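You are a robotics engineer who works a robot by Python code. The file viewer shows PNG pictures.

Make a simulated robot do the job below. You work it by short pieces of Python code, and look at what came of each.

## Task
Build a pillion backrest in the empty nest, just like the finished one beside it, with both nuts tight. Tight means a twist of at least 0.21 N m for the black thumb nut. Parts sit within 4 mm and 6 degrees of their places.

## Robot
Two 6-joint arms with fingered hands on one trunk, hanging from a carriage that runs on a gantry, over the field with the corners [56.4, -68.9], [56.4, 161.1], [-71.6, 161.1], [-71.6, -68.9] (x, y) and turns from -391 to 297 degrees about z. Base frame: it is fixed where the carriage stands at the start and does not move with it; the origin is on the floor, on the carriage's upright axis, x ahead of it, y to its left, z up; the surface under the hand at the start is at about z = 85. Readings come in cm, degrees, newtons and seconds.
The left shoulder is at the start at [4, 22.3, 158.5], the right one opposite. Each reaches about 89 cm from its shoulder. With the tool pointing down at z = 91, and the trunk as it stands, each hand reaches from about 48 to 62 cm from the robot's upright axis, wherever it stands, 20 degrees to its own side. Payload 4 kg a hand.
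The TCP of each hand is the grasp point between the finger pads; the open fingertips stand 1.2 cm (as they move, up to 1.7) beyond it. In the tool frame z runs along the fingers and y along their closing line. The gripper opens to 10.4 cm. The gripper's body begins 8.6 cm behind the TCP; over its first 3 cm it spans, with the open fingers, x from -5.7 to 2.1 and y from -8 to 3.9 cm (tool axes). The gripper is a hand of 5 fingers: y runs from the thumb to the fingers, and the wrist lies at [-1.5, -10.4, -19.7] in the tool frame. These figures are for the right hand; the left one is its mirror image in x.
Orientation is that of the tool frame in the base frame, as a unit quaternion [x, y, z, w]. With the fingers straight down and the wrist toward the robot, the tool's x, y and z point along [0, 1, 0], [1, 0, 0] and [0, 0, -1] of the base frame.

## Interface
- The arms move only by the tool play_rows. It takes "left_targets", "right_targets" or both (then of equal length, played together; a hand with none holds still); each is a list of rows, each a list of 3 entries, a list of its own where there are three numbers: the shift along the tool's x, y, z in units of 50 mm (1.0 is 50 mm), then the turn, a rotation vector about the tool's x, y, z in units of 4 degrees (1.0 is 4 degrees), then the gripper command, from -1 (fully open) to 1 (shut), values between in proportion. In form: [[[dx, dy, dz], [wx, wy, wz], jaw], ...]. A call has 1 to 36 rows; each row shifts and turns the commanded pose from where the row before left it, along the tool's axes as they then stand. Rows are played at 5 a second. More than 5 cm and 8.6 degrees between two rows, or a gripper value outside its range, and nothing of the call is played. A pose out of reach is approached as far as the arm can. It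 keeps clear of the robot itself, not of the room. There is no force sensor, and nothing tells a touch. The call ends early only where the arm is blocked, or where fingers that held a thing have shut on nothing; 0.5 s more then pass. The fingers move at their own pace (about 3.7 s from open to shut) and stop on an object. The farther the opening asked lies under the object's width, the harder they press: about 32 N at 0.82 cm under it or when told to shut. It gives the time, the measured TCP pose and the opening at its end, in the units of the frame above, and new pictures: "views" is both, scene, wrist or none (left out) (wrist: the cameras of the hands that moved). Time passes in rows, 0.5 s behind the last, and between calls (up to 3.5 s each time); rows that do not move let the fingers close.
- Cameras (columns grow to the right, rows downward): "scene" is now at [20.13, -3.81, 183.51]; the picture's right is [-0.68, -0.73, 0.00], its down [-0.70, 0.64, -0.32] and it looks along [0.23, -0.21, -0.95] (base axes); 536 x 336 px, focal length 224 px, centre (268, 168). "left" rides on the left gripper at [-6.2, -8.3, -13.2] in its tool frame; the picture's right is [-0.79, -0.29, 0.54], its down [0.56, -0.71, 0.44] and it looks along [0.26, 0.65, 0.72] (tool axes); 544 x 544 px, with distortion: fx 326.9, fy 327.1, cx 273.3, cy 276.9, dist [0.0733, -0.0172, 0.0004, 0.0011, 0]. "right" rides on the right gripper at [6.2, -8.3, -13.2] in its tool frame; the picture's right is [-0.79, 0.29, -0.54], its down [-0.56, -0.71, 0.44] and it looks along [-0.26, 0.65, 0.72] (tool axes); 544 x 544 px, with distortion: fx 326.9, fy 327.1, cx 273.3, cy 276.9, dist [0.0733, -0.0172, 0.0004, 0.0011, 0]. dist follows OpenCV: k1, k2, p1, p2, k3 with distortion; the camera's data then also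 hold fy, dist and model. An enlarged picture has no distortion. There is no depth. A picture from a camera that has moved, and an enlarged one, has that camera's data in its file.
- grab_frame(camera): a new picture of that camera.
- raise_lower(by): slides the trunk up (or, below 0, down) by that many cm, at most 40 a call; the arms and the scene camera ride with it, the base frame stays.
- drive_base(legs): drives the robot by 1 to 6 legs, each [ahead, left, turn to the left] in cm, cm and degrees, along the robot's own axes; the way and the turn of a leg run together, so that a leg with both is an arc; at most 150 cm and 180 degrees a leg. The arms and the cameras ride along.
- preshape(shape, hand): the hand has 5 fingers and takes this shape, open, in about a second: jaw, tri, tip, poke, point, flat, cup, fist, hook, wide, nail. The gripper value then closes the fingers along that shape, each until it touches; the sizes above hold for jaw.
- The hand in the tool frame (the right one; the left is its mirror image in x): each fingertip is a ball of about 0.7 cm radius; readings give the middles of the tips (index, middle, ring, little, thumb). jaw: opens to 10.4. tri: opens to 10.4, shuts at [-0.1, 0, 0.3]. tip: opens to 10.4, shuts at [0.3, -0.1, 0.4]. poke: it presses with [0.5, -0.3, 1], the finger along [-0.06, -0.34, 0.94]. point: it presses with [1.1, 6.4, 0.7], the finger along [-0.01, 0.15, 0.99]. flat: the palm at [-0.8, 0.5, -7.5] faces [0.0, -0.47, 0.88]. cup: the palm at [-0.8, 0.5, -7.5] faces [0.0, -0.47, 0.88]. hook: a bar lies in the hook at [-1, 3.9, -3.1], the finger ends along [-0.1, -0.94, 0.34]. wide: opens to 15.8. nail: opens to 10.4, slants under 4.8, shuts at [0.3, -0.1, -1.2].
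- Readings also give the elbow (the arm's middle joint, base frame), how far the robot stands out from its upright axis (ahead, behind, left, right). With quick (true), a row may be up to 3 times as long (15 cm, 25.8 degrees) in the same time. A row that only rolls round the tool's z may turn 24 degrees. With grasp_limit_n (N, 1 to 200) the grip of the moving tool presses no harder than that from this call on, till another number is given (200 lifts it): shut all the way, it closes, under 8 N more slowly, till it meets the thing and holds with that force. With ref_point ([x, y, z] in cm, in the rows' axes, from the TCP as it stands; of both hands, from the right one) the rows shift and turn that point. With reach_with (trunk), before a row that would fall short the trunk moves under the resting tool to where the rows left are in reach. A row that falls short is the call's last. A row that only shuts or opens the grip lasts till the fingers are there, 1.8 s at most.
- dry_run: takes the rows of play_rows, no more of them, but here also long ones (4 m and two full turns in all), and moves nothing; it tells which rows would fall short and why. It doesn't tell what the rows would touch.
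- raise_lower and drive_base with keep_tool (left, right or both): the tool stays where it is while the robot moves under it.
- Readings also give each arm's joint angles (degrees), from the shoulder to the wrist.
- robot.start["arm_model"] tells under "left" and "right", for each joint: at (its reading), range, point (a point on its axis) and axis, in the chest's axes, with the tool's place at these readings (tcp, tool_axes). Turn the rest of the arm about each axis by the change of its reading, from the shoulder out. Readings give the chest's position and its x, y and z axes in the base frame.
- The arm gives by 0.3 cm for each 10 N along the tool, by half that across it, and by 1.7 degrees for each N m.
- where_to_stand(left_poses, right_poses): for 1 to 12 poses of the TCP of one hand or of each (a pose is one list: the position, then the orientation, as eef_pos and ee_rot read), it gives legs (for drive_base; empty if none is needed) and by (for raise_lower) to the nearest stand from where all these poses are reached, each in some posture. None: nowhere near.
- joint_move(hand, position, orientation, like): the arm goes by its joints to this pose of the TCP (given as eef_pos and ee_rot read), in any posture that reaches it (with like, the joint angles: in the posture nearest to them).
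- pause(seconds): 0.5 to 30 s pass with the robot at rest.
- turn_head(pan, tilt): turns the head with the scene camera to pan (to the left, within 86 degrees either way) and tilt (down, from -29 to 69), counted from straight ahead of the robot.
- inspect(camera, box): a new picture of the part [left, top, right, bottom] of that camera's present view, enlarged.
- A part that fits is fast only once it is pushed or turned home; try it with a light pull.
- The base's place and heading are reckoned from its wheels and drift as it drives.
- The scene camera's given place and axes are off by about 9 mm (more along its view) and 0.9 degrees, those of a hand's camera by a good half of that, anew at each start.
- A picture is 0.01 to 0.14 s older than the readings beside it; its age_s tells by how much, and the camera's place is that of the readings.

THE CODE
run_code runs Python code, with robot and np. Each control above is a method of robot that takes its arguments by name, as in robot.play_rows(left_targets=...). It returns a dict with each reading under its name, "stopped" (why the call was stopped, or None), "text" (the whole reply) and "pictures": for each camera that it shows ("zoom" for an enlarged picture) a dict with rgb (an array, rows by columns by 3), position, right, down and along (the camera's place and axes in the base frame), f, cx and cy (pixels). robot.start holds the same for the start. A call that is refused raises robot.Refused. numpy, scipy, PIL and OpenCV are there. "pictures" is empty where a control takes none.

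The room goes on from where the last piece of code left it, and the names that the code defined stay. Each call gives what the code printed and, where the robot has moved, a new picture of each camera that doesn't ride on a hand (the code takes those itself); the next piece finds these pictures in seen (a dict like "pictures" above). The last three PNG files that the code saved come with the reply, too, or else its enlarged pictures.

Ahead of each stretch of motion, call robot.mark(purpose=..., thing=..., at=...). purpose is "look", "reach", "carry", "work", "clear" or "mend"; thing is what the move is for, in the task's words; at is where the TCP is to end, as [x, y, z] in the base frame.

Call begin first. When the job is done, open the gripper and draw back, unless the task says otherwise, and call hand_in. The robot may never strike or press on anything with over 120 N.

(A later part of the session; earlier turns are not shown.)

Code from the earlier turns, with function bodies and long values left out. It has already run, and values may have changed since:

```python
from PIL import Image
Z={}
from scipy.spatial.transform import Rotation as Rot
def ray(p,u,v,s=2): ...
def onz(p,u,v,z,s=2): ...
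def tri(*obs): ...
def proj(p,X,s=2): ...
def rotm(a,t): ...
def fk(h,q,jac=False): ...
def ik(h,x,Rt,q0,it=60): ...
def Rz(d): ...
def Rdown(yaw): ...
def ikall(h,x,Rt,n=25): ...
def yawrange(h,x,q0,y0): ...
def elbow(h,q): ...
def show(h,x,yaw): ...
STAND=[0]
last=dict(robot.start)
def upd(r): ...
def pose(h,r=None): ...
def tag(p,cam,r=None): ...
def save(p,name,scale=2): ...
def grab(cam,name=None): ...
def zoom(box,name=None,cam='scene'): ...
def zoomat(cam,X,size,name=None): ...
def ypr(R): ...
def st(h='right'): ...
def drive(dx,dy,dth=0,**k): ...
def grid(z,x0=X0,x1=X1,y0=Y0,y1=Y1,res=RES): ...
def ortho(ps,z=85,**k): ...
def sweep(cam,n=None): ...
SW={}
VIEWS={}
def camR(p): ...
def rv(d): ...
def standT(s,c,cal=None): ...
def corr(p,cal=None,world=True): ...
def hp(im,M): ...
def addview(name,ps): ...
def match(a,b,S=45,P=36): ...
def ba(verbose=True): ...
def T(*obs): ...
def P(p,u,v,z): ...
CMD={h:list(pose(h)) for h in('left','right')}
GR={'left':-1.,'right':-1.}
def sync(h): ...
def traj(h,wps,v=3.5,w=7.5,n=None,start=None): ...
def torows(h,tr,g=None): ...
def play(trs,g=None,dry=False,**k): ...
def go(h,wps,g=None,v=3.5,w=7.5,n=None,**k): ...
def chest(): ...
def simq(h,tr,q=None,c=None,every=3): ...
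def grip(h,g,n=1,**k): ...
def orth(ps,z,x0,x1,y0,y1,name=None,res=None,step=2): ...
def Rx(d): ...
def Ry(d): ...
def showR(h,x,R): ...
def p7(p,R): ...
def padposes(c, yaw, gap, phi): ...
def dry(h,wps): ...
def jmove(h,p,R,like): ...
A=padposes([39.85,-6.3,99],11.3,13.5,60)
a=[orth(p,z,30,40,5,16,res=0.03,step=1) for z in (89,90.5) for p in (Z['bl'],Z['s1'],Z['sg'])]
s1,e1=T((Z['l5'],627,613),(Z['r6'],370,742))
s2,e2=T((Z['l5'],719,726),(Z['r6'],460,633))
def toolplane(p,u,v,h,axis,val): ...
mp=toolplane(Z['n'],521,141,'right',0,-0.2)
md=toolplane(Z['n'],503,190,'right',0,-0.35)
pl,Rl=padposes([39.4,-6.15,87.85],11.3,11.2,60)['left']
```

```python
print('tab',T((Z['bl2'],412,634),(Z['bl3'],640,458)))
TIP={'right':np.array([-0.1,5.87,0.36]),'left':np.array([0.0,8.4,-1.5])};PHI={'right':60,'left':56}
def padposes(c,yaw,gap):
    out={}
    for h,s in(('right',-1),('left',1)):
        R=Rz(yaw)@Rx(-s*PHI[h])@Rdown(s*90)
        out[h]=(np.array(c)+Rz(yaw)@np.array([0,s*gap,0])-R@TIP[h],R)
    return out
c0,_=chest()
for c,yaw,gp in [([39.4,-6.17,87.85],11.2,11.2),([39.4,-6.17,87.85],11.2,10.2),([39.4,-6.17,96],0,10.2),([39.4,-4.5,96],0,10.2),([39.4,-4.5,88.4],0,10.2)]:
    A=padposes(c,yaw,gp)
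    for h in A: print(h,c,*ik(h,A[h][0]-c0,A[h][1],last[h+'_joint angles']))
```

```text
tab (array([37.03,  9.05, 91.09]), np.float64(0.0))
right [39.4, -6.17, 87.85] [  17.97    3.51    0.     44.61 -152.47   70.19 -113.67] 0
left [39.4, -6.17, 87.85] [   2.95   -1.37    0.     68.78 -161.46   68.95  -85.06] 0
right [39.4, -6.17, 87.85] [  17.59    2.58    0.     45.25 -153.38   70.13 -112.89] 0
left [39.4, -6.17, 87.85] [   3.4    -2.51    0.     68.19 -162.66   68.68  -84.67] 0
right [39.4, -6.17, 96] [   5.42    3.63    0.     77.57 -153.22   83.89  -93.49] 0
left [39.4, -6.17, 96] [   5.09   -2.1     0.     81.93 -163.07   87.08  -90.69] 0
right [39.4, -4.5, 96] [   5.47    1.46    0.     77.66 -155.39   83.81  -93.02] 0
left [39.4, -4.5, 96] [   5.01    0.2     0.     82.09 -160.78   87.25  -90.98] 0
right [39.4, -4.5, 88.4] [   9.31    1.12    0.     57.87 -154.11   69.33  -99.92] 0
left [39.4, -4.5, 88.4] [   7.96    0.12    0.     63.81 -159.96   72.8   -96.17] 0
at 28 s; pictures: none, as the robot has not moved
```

```python
robot.mark(purpose='reach',thing='backrest pad',at=padposes([39.44,-6.17,87.85],11.2,10.3)['right'][0].tolist())
upd(robot.preshape(shape='wide',hand='left'));print(last['left_fingertips'])
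ft=np.array(last['left_fingertips']);TIP['left']=ft[:2].mean(0)+[0.2,0,0];PHI['left']=57
def go2(ws,n,g=None,**k): return play({h:traj(h,[w[h] for w in ws],n=n) for h in('left','right')},g,**k)
go2([padposes([39.44,-6.17,90.5],11.2,11.2)],6);st('left');st()
for h in TIP: p,R=pose(h);print(h,p+np.array(last[h+'_fingertips'])@R.T)
Z['bl4']=zoomat('right',[36,7,91],130,'a');Z['bl5']=zoomat('left',[36,8,91],150,'b');Z['bl6']=zoomat('scene',[36,7,91],50,'c')
```

```text
[[-1.41, 8.37, -1.58], [0.99, 8.59, -1.51], [3.41, 8.22, -1.69], [5.89, 7.51, -3.53], [0.02, -8.53, -1.36]]
left t 31.0 pos [38.55 -0.9  96.69] yaw/tilt 100.93 [-55.95 -10.87] w 15.7 q [1.6, -0.9, 0.0, 75.1, -160.5, 73.6, -84.0] stopped None base [-2.72, -6.2, 0.1] chest [-2.91, -6.25, 158.39]
right t 31.0 pos [ 41.34 -14.45  95.76] yaw/tilt -78.95 [58.75 11.58] w 10.31 q [15.5, 3.6, 0.0, 53.5, -153.3, 75.9, -110.4] stopped None base [-2.72, -6.2, 0.1] chest [-2.91, -6.25, 158.39]
right [[ 42.91 -16.66  90.59]
 [ 40.86 -17.19  90.43]
 [ 38.88 -17.95  90.69]
 [ 36.8  -19.73  91.93]
 [ 40.81 -11.39 100.76]]
left [[ 38.7    5.32  90.51]
 [ 36.38   4.84  90.32]
 [ 34.06   4.66  90.6 ]
 [ 31.16   5.4   92.37]
 [ 39.14  -4.17 104.58]]
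at 31 s; pictures: scene, a.png, b.png, c.png
```

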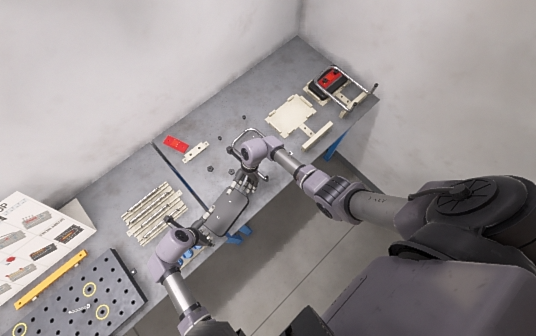

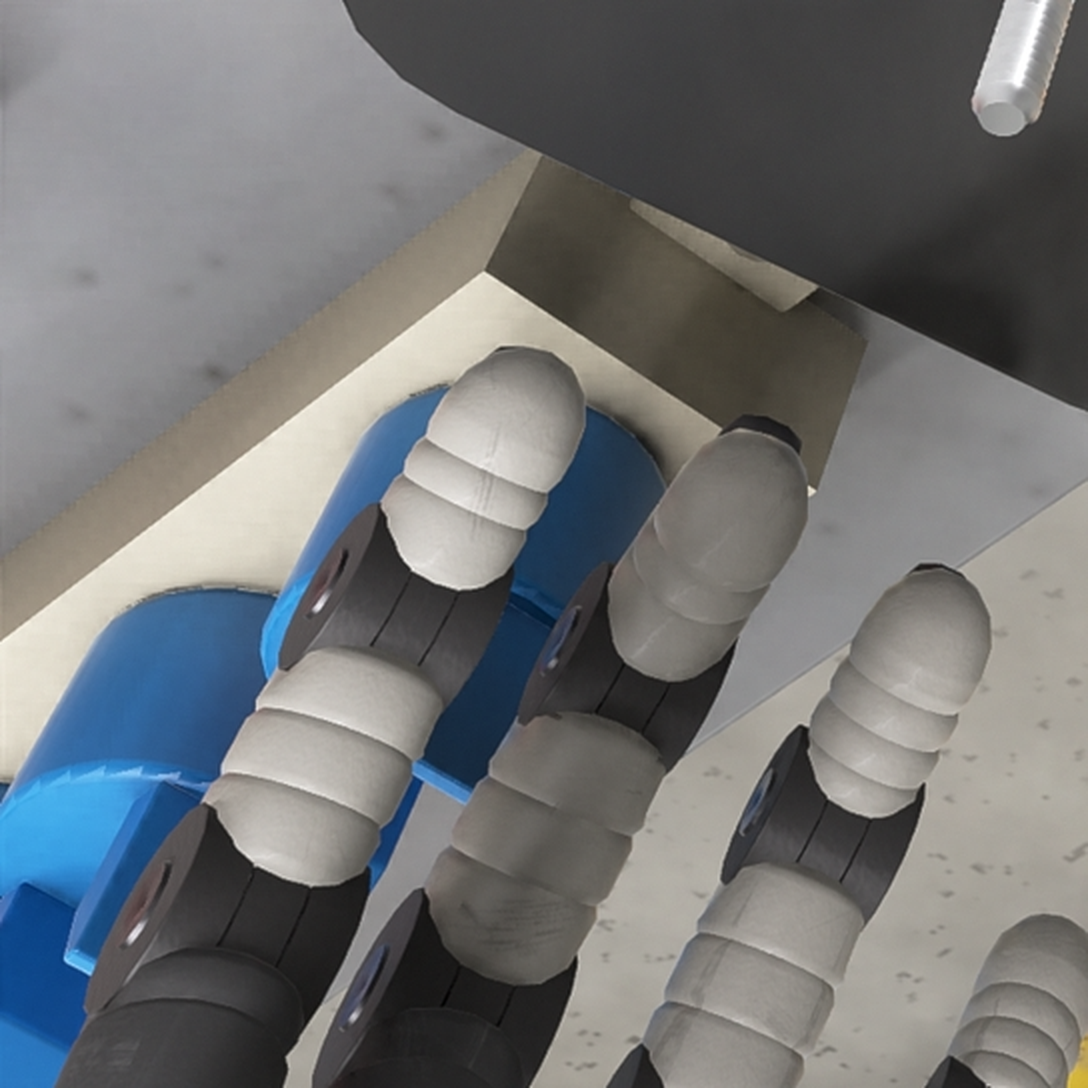

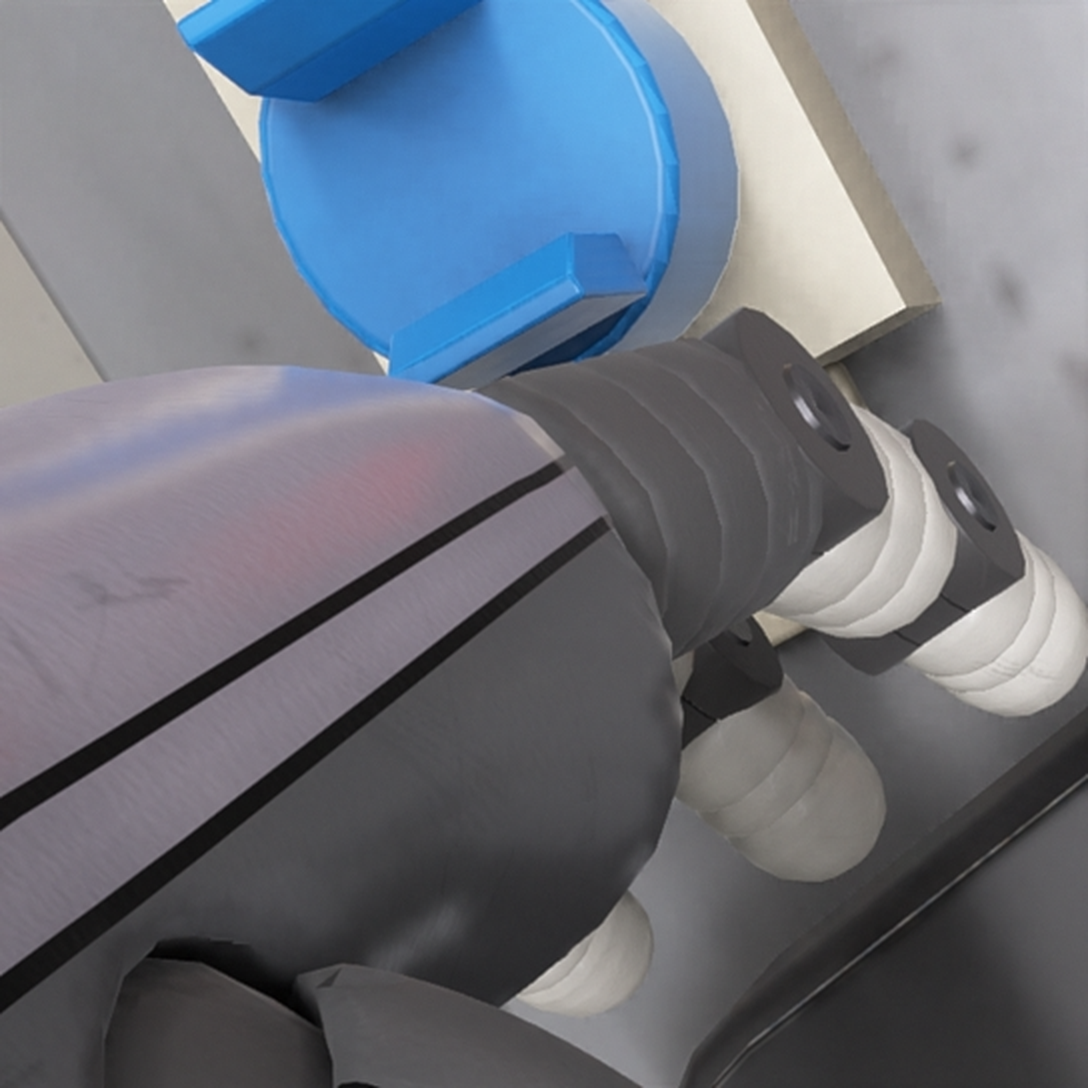

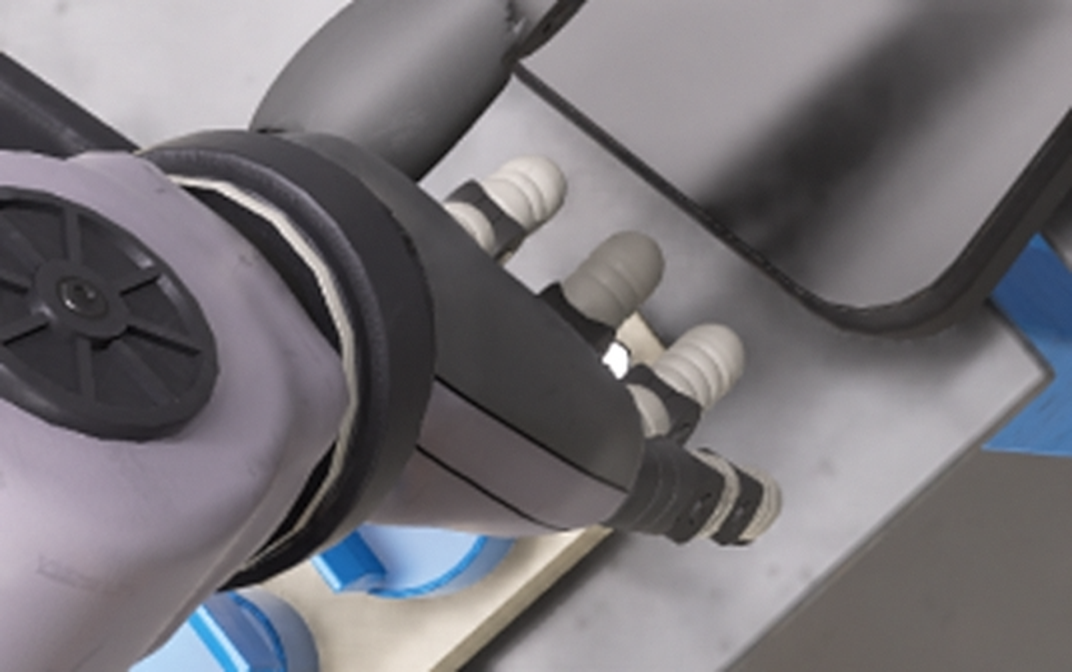

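```python
ip,e=T((Z['bl4'],153,900),(Z['bl5'],817,405));print('index pip',ip,e)
pl,Rl=pose('left');x=toolplane(Z['bl4'],371,985,'left',0,0.12);mp=pl+Rl@x;print(x,mp)
if mp[1]+1.0-0.3<8.85:
    C=np.array([39.44,-6.17,87.85])
    go2([padposes(C,11.2,10.95)],3)
    st('left');st()
    go2([padposes(C,11.2,10.25)],3);st('left');st()
    for h in TIP: p,R=pose(h);print(h,p-CMD[h][0],last[h+'_fingertips'][:3],((p+np.array(last[h+'_fingertips'])@R.T-C)@Rz(11.2))[:3])
    Z['l7']=grab('left','a');Z['r7']=grab('right','b')
```

```text
index pip [39.03  7.38 94.25] 0.04
[ 0.12  6.66 -5.49] [36.86  7.16 94.1 ]
left t 32.0 pos [38.44 -1.21 94.06] yaw/tilt 100.93 [-55.95 -10.87] w 15.7 q [3.0, -1.1, 0.0, 68.4, -160.1, 68.5, -85.8] stopped None base [-2.73, -6.2, 0.1] chest [-2.91, -6.26, 158.39]
right t 32.0 pos [ 41.14 -14.34  93.24] yaw/tilt -78.81 [58.9  11.56] w 10.31 q [18.0, 3.1, 0.0, 44.6, -152.9, 70.0, -113.3] stopped None base [-2.73, -6.2, 0.1] chest [-2.91, -6.26, 158.39]
left t 33.1 pos [38.67 -1.74 94.21] yaw/tilt 101.06 [-55.58 -10.9 ] w 15.74 q [3.4, -1.8, 0.0, 68.0, -161.3, 68.5, -85.3] stopped None base [-2.73, -6.2, 0.1] chest [-2.92, -6.27, 158.39]
right t 33.1 pos [ 41.14 -13.86  93.13] yaw/tilt -79.16 [58.55 11.22] w 10.33 q [17.8, 2.5, 0.0, 45.0, -153.8, 70.0, -112.6] stopped None base [-2.73, -6.2, 0.1] chest [-2.92, -6.27, 158.39]
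right [ 0.12 -0.23  0.02] [[1.08, 5.75, 0.29], [-0.95, 5.96, 0.43], [-3.08, 5.87, -0.01]] [[  1.24 -10.54   0.17]
 [ -0.79 -10.51  -0.08]
 [ -2.92 -10.83   0.22]]
left [0.08 0.18 0.09] [[-1.35, 8.59, -1.75], [0.93, 8.69, -1.69], [3.35, 8.55, -1.98]] [[ 1.47 10.68  0.15]
 [-0.81 10.69  0.03]
 [-3.23 10.86  0.31]]
at 33 s; pictures: scene, a.png, b.png
```

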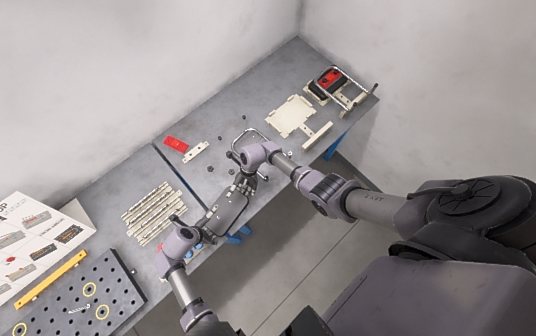

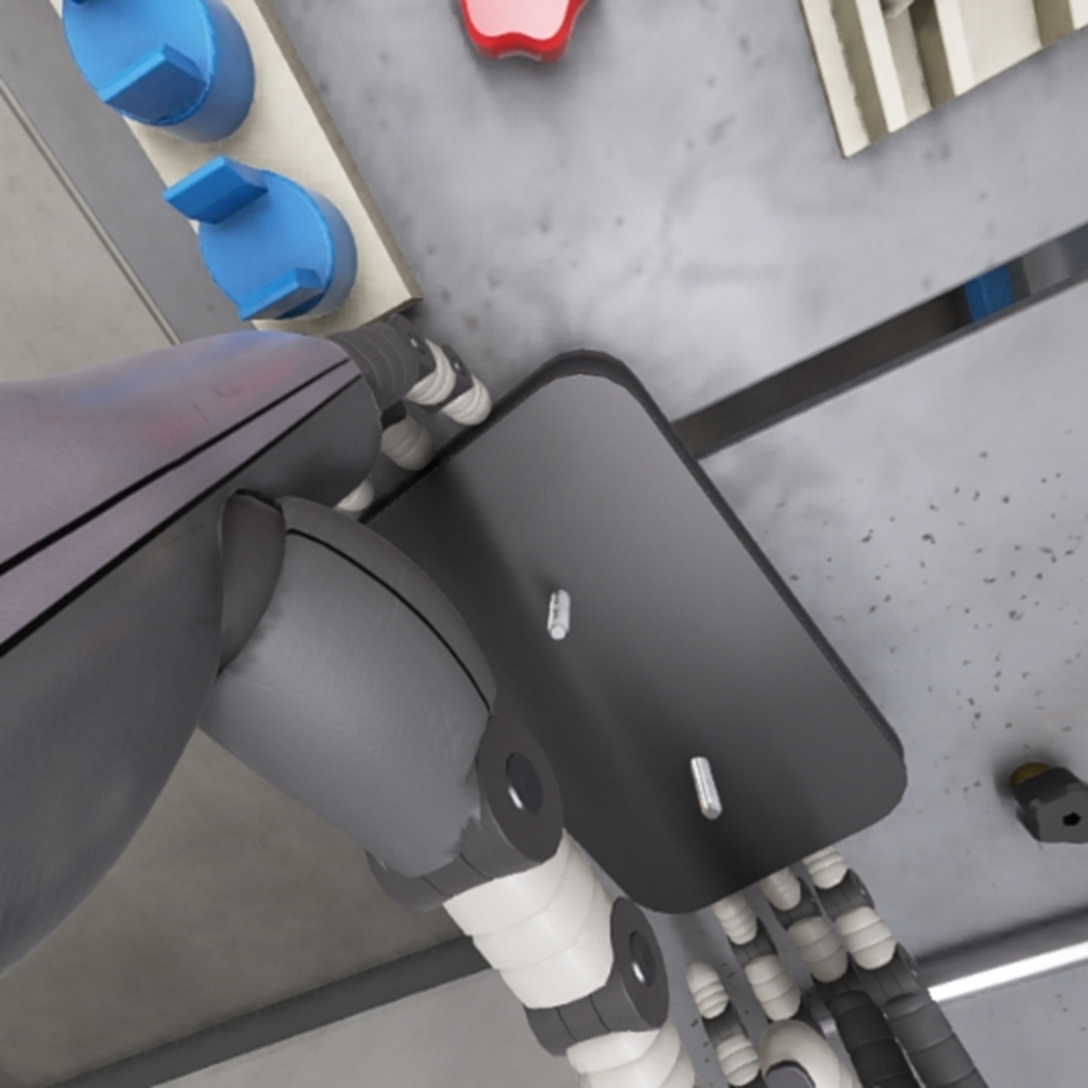

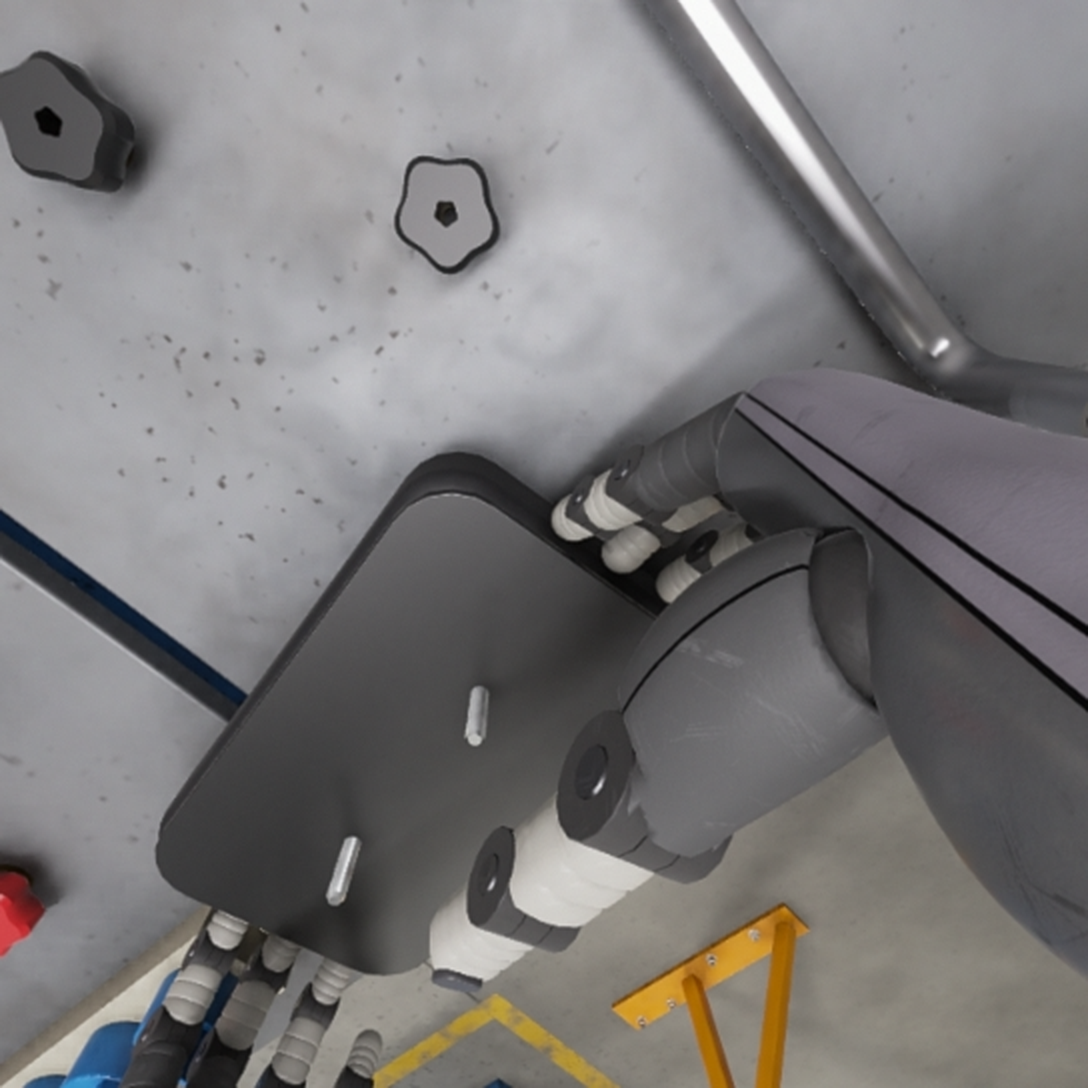

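```python
robot.mark(purpose='carry',thing='backrest pad',at=padposes([54.8,-60,88.4],0,10.05)['right'][0].tolist())
ws=[padposes(C+[0,0,dz],11.2,10.02) for dz in(0,0,0.4,1.0,1.5)]
play({h:[w[h] for w in ws] for h in TIP});st('left');st()
for h in TIP: p,R=pose(h);print(h,p-CMD[h][0],last[h+'_fingertips'][:3],((p+np.array(last[h+'_fingertips'])@R.T-C)@Rz(11.2))[:3])
Z['l8']=grab('left','a');Z['r8']=grab('right','b')
```

```text
left t 34.6 pos [38.62 -1.79 95.51] yaw/tilt 101.03 [-55.32 -10.86] w 15.74 q [2.6, -2.1, 0.0, 71.9, -162.2, 71.5, -84.1] stopped None base [-2.72, -6.2, 0.1] chest [-2.93, -6.26, 158.39]
right t 34.6 pos [ 40.87 -13.62  94.52] yaw/tilt -79.04 [58.03 11.22] w 10.28 q [16.0, 2.4, 0.0, 51.0, -154.8, 73.4, -110.5] stopped None base [-2.72, -6.2, 0.1] chest [-2.93, -6.26, 158.39]
right [-0.1  -0.21 -0.09] [[1.08, 5.75, 0.29], [-1.03, 6.1, 0.39], [-3.08, 5.87, -0.01]] [[  1.02 -10.29   1.59]
 [ -1.09 -10.38   1.24]
 [ -3.14 -10.59   1.64]]
left [-0.01  0.35 -0.11] [[-1.35, 8.59, -1.75], [0.93, 8.69, -1.69], [3.35, 8.55, -1.98]] [[ 1.41 10.67  1.48]
 [-0.87 10.68  1.36]
 [-3.29 10.84  1.63]]
at 35 s; pictures: scene, a.png, b.png
```

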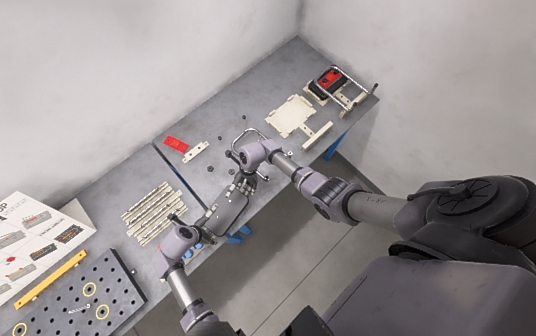

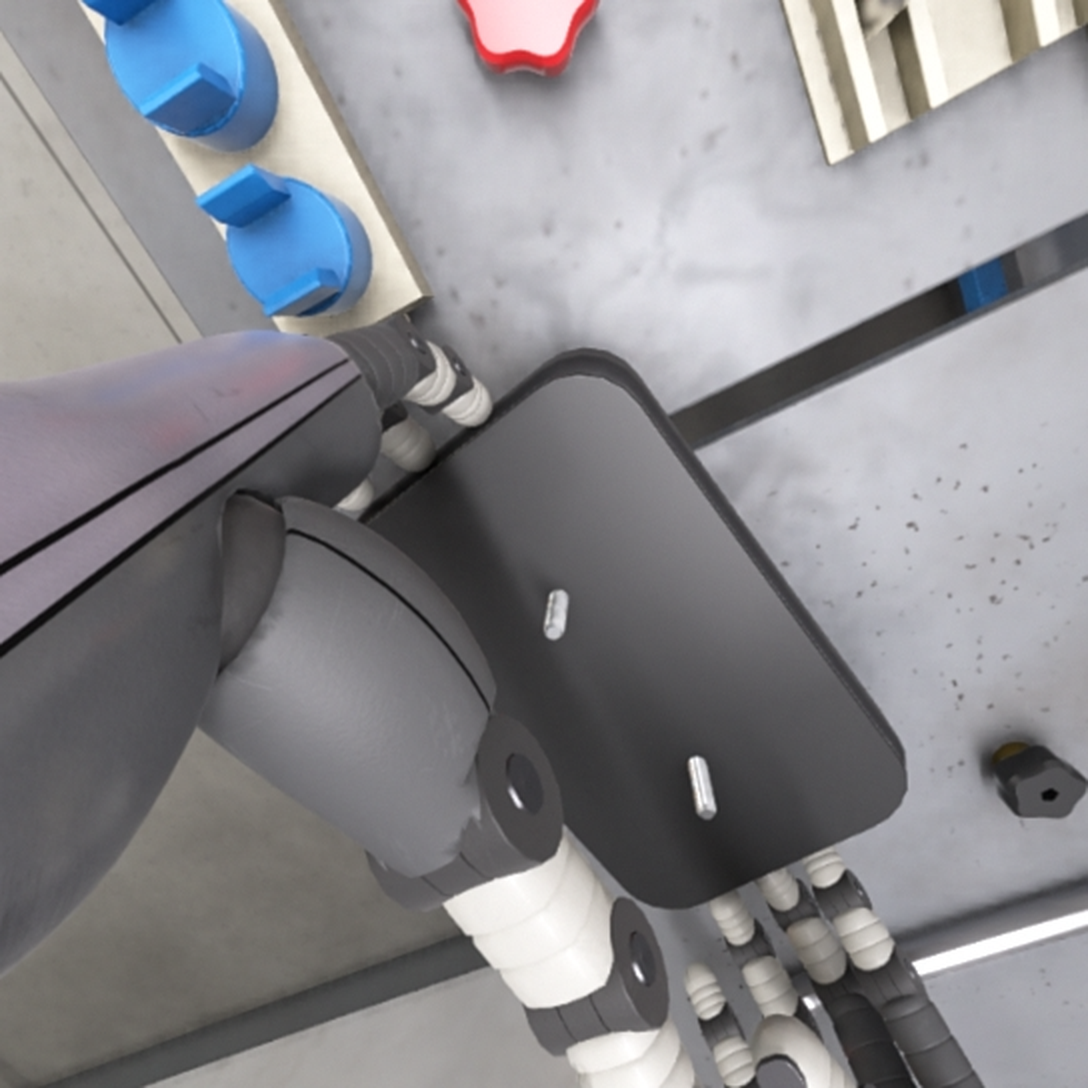

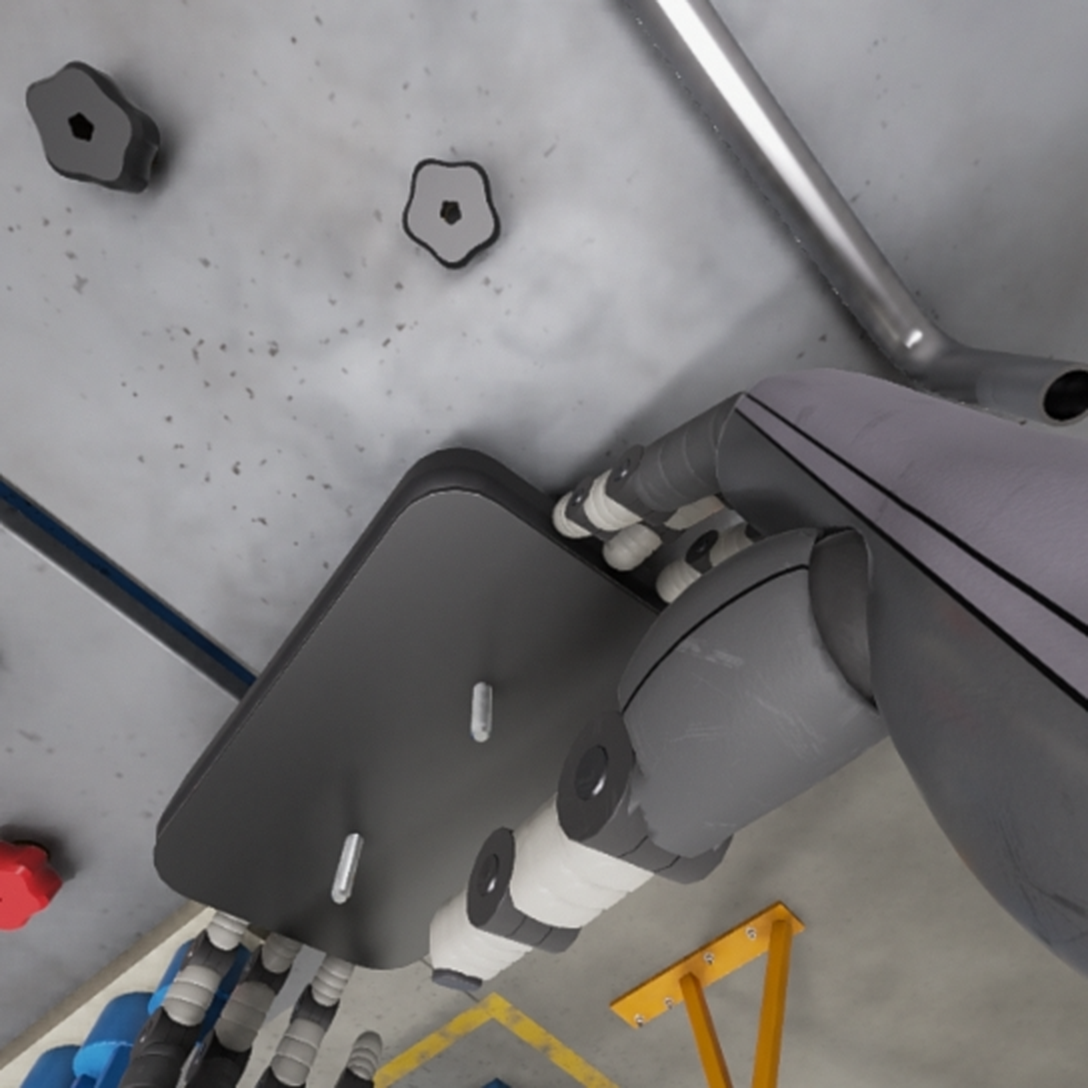

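```python
def ease(n):
    sp=np.ones(n)
    if n>=5: sp[0]=sp[-1]=0.4;sp[1]=sp[-2]=0.8
    elif n>=3: sp[0]=sp[-1]=0.6
    return np.cumsum(sp)/sp.sum()
ws=[padposes(C+[0,1.7*t**1.5,1.5+6.3*t],11.2*(1-t),10.02) for t in ease(10)]
trs={h:[w[h] for w in ws] for h in TIP}
for h in TIP: simq(h,trs[h])
r=play(trs,dry=True)
if r['text'].startswith('every row'):
    play(trs);st('left');st()
    for h in TIP: p,R=pose(h);print(h,p-CMD[h][0],last[h+'_fingertips'][:3])
    Z['l9']=grab('left','a')
orth(SW['s2'],85.6,44,66,-74,-46,'b',res=0.03);
```

```text
0 [ 40.91 -13.4   94.91] [  15.    2.    0.   52. -154.   74. -110.] 0
3 [ 40.43 -13.1   97.01] [  11.    2.    0.   62. -154.   78. -104.] 0
6 [ 39.92 -12.47  99.26] [   8.    2.    0.   71. -155.   81.  -98.] 0
9 [ 39.54 -11.87 100.91] [   6.    1.    0.   77. -156.   83.  -93.] 0
0 [38.67 -2.12 95.92] [   3.   -2.    0.   73. -162.   72.  -84.] 0
3 [38.93 -1.7  98.02] [   3.   -2.    0.   76. -161.   77.  -87.] 0
6 [ 39.22  -0.99 100.27] [   4.   -0.    0.   79. -160.   83.  -89.] 0
9 [ 39.43  -0.36 101.92] [   5.    1.    0.   81. -159.   86.  -91.] 0
every row is in reach
left fingertips at the last pose, as now bent (base frame): [[40.8, 5.9, 95.7], [38.4, 5.8, 95.6], [36.0, 6.0, 95.8], [33.4, 7.3, 97.6], [39.4, -3.7, 109.9]]
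right fingertips at the last pose, as now bent (base frame): [[40.6, -14.5, 95.7], [38.5, -14.6, 95.4], [36.4, -14.8, 95.8], [34.0, -16.2, 97.0], [39.5, -8.7, 105.9]]
left t 37.1 pos [ 39.41  -0.05 101.89] yaw/tilt 90.18 [-56.31  -0.09] w 15.73 q [5.3, 0.8, 0.0, 80.9, -159.8, 86.5, -91.3] stopped None base [-2.73, -6.2, 0.1] chest [-2.93, -6.26, 158.39]
right t 37.1 pos [ 39.54 -12.1  100.73] yaw/tilt -90.14 [59.23  0.29] w 10.37 q [6.0, 1.2, 0.0, 76.4, -156.5, 83.3, -93.4] stopped None base [-2.73, -6.2, 0.1] chest [-2.93, -6.26, 158.39]
right [ 0.   -0.23 -0.18] [[1.09, 5.88, 0.15], [-0.96, 6.03, 0.38], [-3.08, 5.87, -0.01]]
left [-0.02  0.31 -0.03] [[-1.33, 8.47, -1.7], [1.05, 8.75, -1.55], [3.35, 8.55, -1.98]]
at 37 s; pictures: scene, a.png, b.png
```

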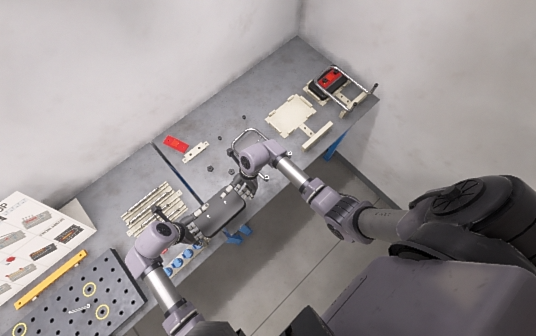

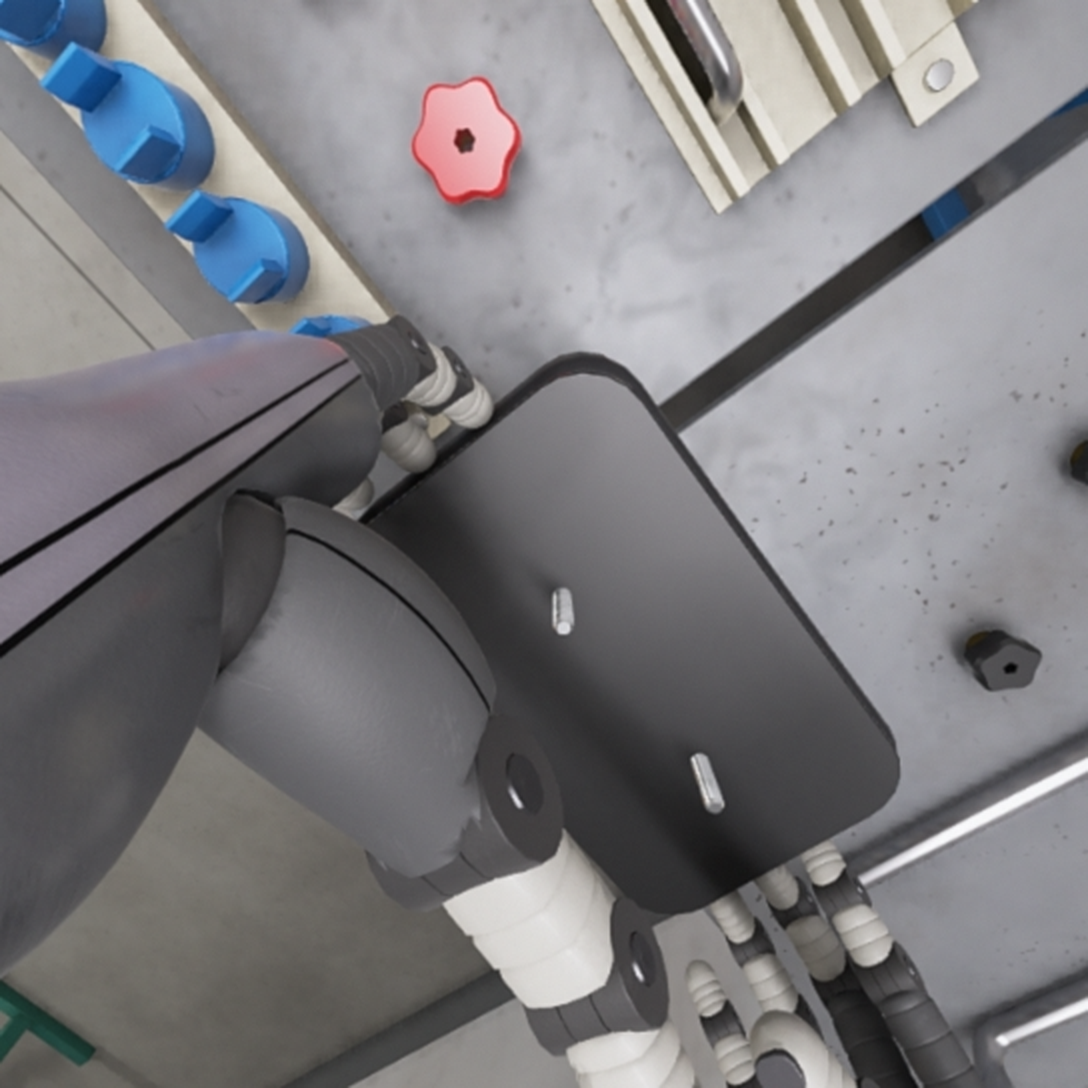

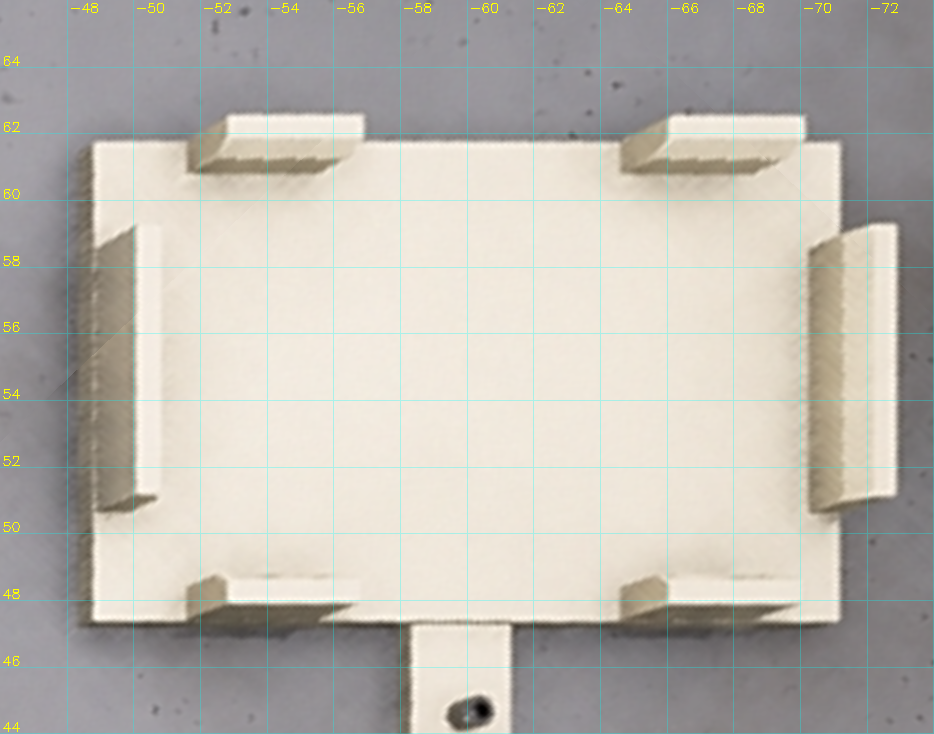

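```python
def drive(dx,dy,dth=0,**k):
    c0,A0=chest();r=upd(robot.drive_base(legs=[[float(dx),float(dy),float(dth)]],**k));STAND[0]+=1;c1,A1=chest()
    Q=Rz(np.degrees(np.arctan2(A1[1,0],A1[0,0])-np.arctan2(A0[1,0],A0[0,0])))
    for h in CMD: CMD[h]=[c1+Q@(CMD[h][0]-c0),Q@CMD[h][1]]
    if r['stopped']: print('STOPPED',r['stopped'])
    return r
NV=[10]
def survey(cams,refs=('s2','r1','s4'),doba=True):
    new=[]
    for c in cams:
        n=c[0]+str(NV[0]);SW[n]=sweep(c);addview(n,SW[n]);print(n,[match(a,n) for a in list(refs)+new]);new.append(n)
    NV[0]+=1
    if doba: ba()
drive(15.15,-55.5);st('left');st()
Z['l10']=grab('left','a');Z['r10']=grab('right','b')
survey(['scene','left','right'])
```

```text
left t 55.9 pos [ 54.32 -55.63 101.85] yaw/tilt 90.1 [-56.21   0.07] w 15.73 q [5.2, 0.8, 0.0, 81.1, -160.0, 86.7, -91.2] stopped None base [11.96, -62.07, 0.0] chest [11.9, -62.08, 158.44]
right t 55.9 pos [ 54.5  -68.05 100.66] yaw/tilt -90.3 [59.08 -0.04] w 10.19 q [5.8, 1.2, 0.0, 76.6, -156.6, 83.3, -93.2] stopped None base [11.96, -62.07, 0.0] chest [11.9, -62.08, 158.44]
s10 [615, 285, 625]
l10 [149, 38, 154, 116]
r10 [143, 43, 137, 135, 93]
rms 0.012 zt 85.08 0.05
scene [ 0.77  0.7  -0.03  0.73 -0.5   0.02] sd [0.06 0.04 0.15 0.04 0.04 0.06]
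left [-0.24  0.38 -0.07 -0.47  0.47  0.13] sd [0.05 0.04 0.06 0.05 0.05 0.06]
right [-0.28 -0.08 -0.81 -0.03  0.33 -0.07] sd [0.05 0.04 0.07 0.04 0.04 0.05]
stand 1 [0.11 0.01 0.06] [0.06 0.07 0.06]
stand 2 [ 0.01  0.11 -0.02] [0.05 0.06 0.05]
stand 3 [-0.06  0.15 -0.01] [0.08 0.1  0.06]
view r6 [-0.    0.02 -0.1   0.01 -0.03 -0.06]
view s10 [-0.04  0.01  0.04  0.03 -0.01 -0.02]
view l10 [ 0.   -0.    0.03  0.03 -0.05 -0.03]
view r10 [ 0.03 -0.    0.01  0.04 -0.02 -0.02]
at 56 s; pictures: scene, a.png, b.png
```

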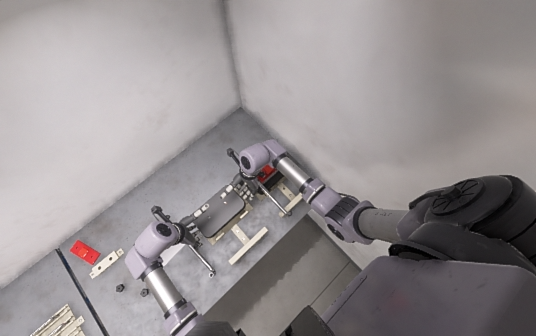

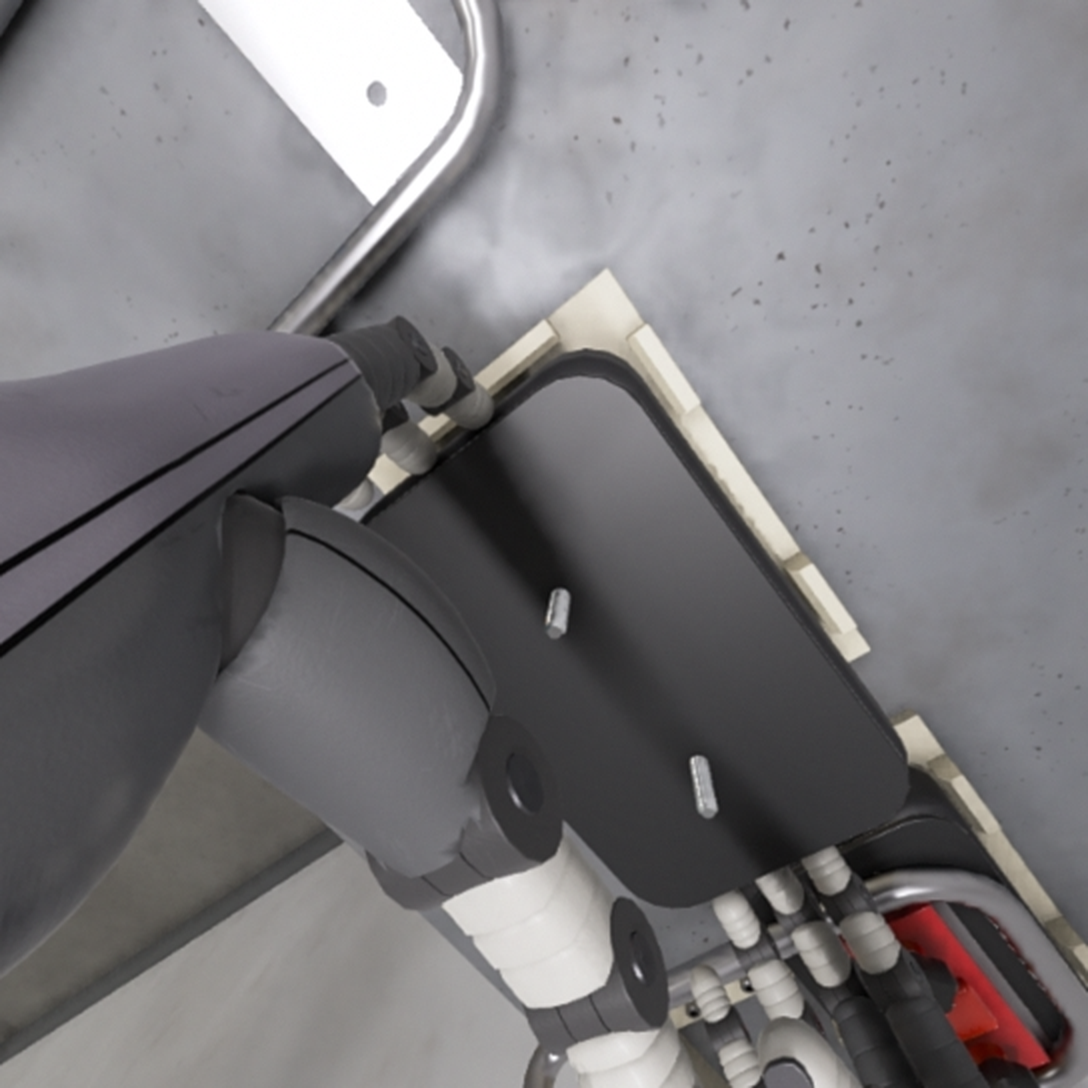

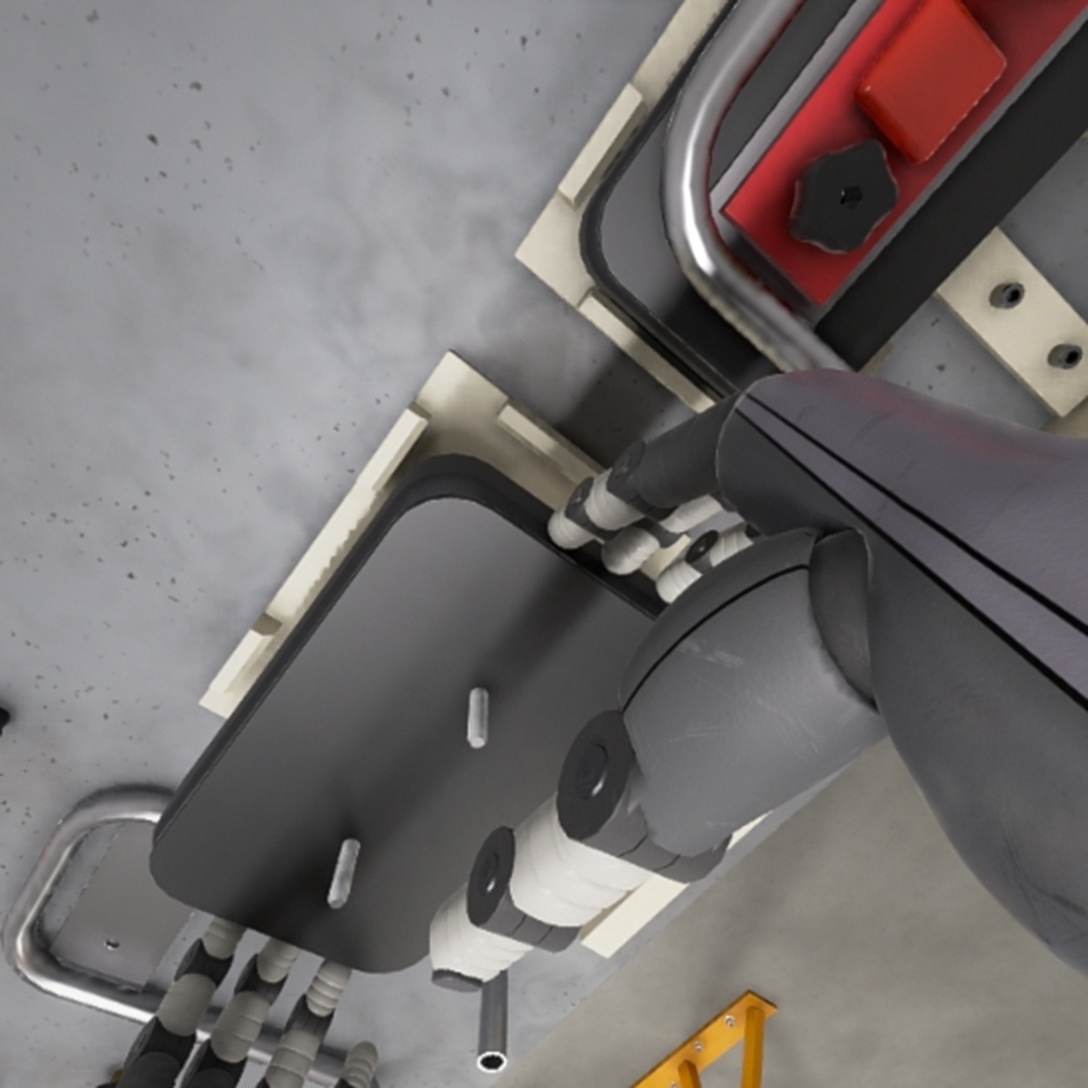

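```python
_corr=corr
def corr(p,cal=None,world=True):
    if 'view' not in p:
        for n,V in VIEWS.items():
            q=V['p']
            if q['cam']==p['cam'] and q['rd']['time_s']==p['rd']['time_s']: p['view']=n
    return _corr(p,cal,world)
L,Rr=Z['l10'],Z['r10']
s1=T((L,555,631),(Rr,337,900));s2=T((L,708,811),(Rr,477,740));b1=T((L,562,595),(Rr,351,846));b2=T((L,699,761),(Rr,479,695))
print(s1,s2,b1,b2)
print(T((L,608,269),(Rr,200,703)),T((L,870,653),(Rr,450,350)))
print('wall top',T((L,634,336),(Rr,213,706)))
print(CMD['right'][0]+CMD['right'][1]@TIP['right'],CMD['left'][0]+CMD['left'][1]@TIP['left'])
zoomat('scene',[54.5,-60,95],90,'a');
```

```text
(array([ 54.1 , -55.93,  98.81]), np.float64(0.02)) (array([ 54.16, -63.91,  98.84]), np.float64(0.01)) (array([ 54.24, -55.88,  96.57]), np.float64(0.05)) (array([ 54.26, -63.89,  96.52]), np.float64(0.02))
(array([ 61.68, -48.71,  85.78]), np.float64(0.02)) (array([ 61.61, -71.04,  85.93]), np.float64(0.04))
wall top (array([ 61.01, -51.34,  88.52]), np.float64(0.04))
[ 54.26 -70.37  95.7 ] [ 54.29 -50.33  95.7 ]
at 56 s; pictures: a.png
```

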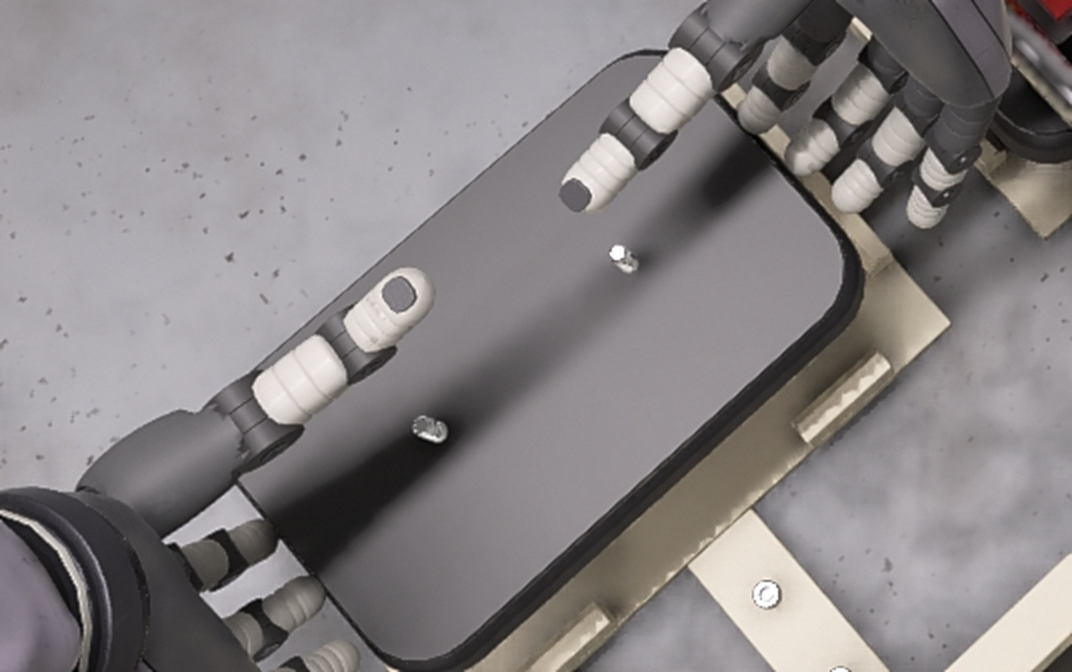

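```python
Cc=(CMD['right'][0]+CMD['right'][1]@TIP['right']+CMD['left'][0]+CMD['left'][1]@TIP['left'])/2
ws=[padposes(Cc+[0.12*min(1,d/4),0.02*min(1,d/4),-d],-0.1-0.35*min(1,d/4),10.02) for d in(0.4,1.2,2.2,3.2,4.1,4.8,5.4,5.9,6.4,6.8,7.0)]
play({h:[w[h] for w in ws] for h in TIP});st('left');st()
for h in TIP: p,R=pose(h);print(h,p-CMD[h][0],last[h+'_fingertips'][:3])
Z['l11']=grab('left','a');Z['r11']=grab('right','b');zoomat('scene',[54.5,-60,89],90,'c');
```

```text
left t 58.5 pos [ 54.66 -55.59  94.84] yaw/tilt 90.19 [-55.69   0.15] w 15.74 q [8.4, 0.6, 0.0, 64.0, -159.7, 73.5, -96.0] stopped None base [11.96, -62.09, 0.0] chest [11.91, -62.1, 158.45]
right t 58.5 pos [ 54.49 -68.13  93.82] yaw/tilt -90.64 [59.07 -0.69] w 10.18 q [9.1, 0.9, 0.0, 58.9, -155.4, 69.7, -98.6] stopped None base [11.96, -62.09, 0.0] chest [11.91, -62.1, 158.45]
right [ 0.06 -0.41 -0.14] [[1.1, 5.45, 0.37], [-0.97, 5.88, 0.44], [-3.08, 5.87, -0.01]]
left [ 0.25  0.63 -0.13] [[-1.39, 8.36, -1.51], [0.94, 8.37, -1.58], [3.35, 8.55, -1.98]]
at 58 s; pictures: scene, a.png, b.png, c.png
```

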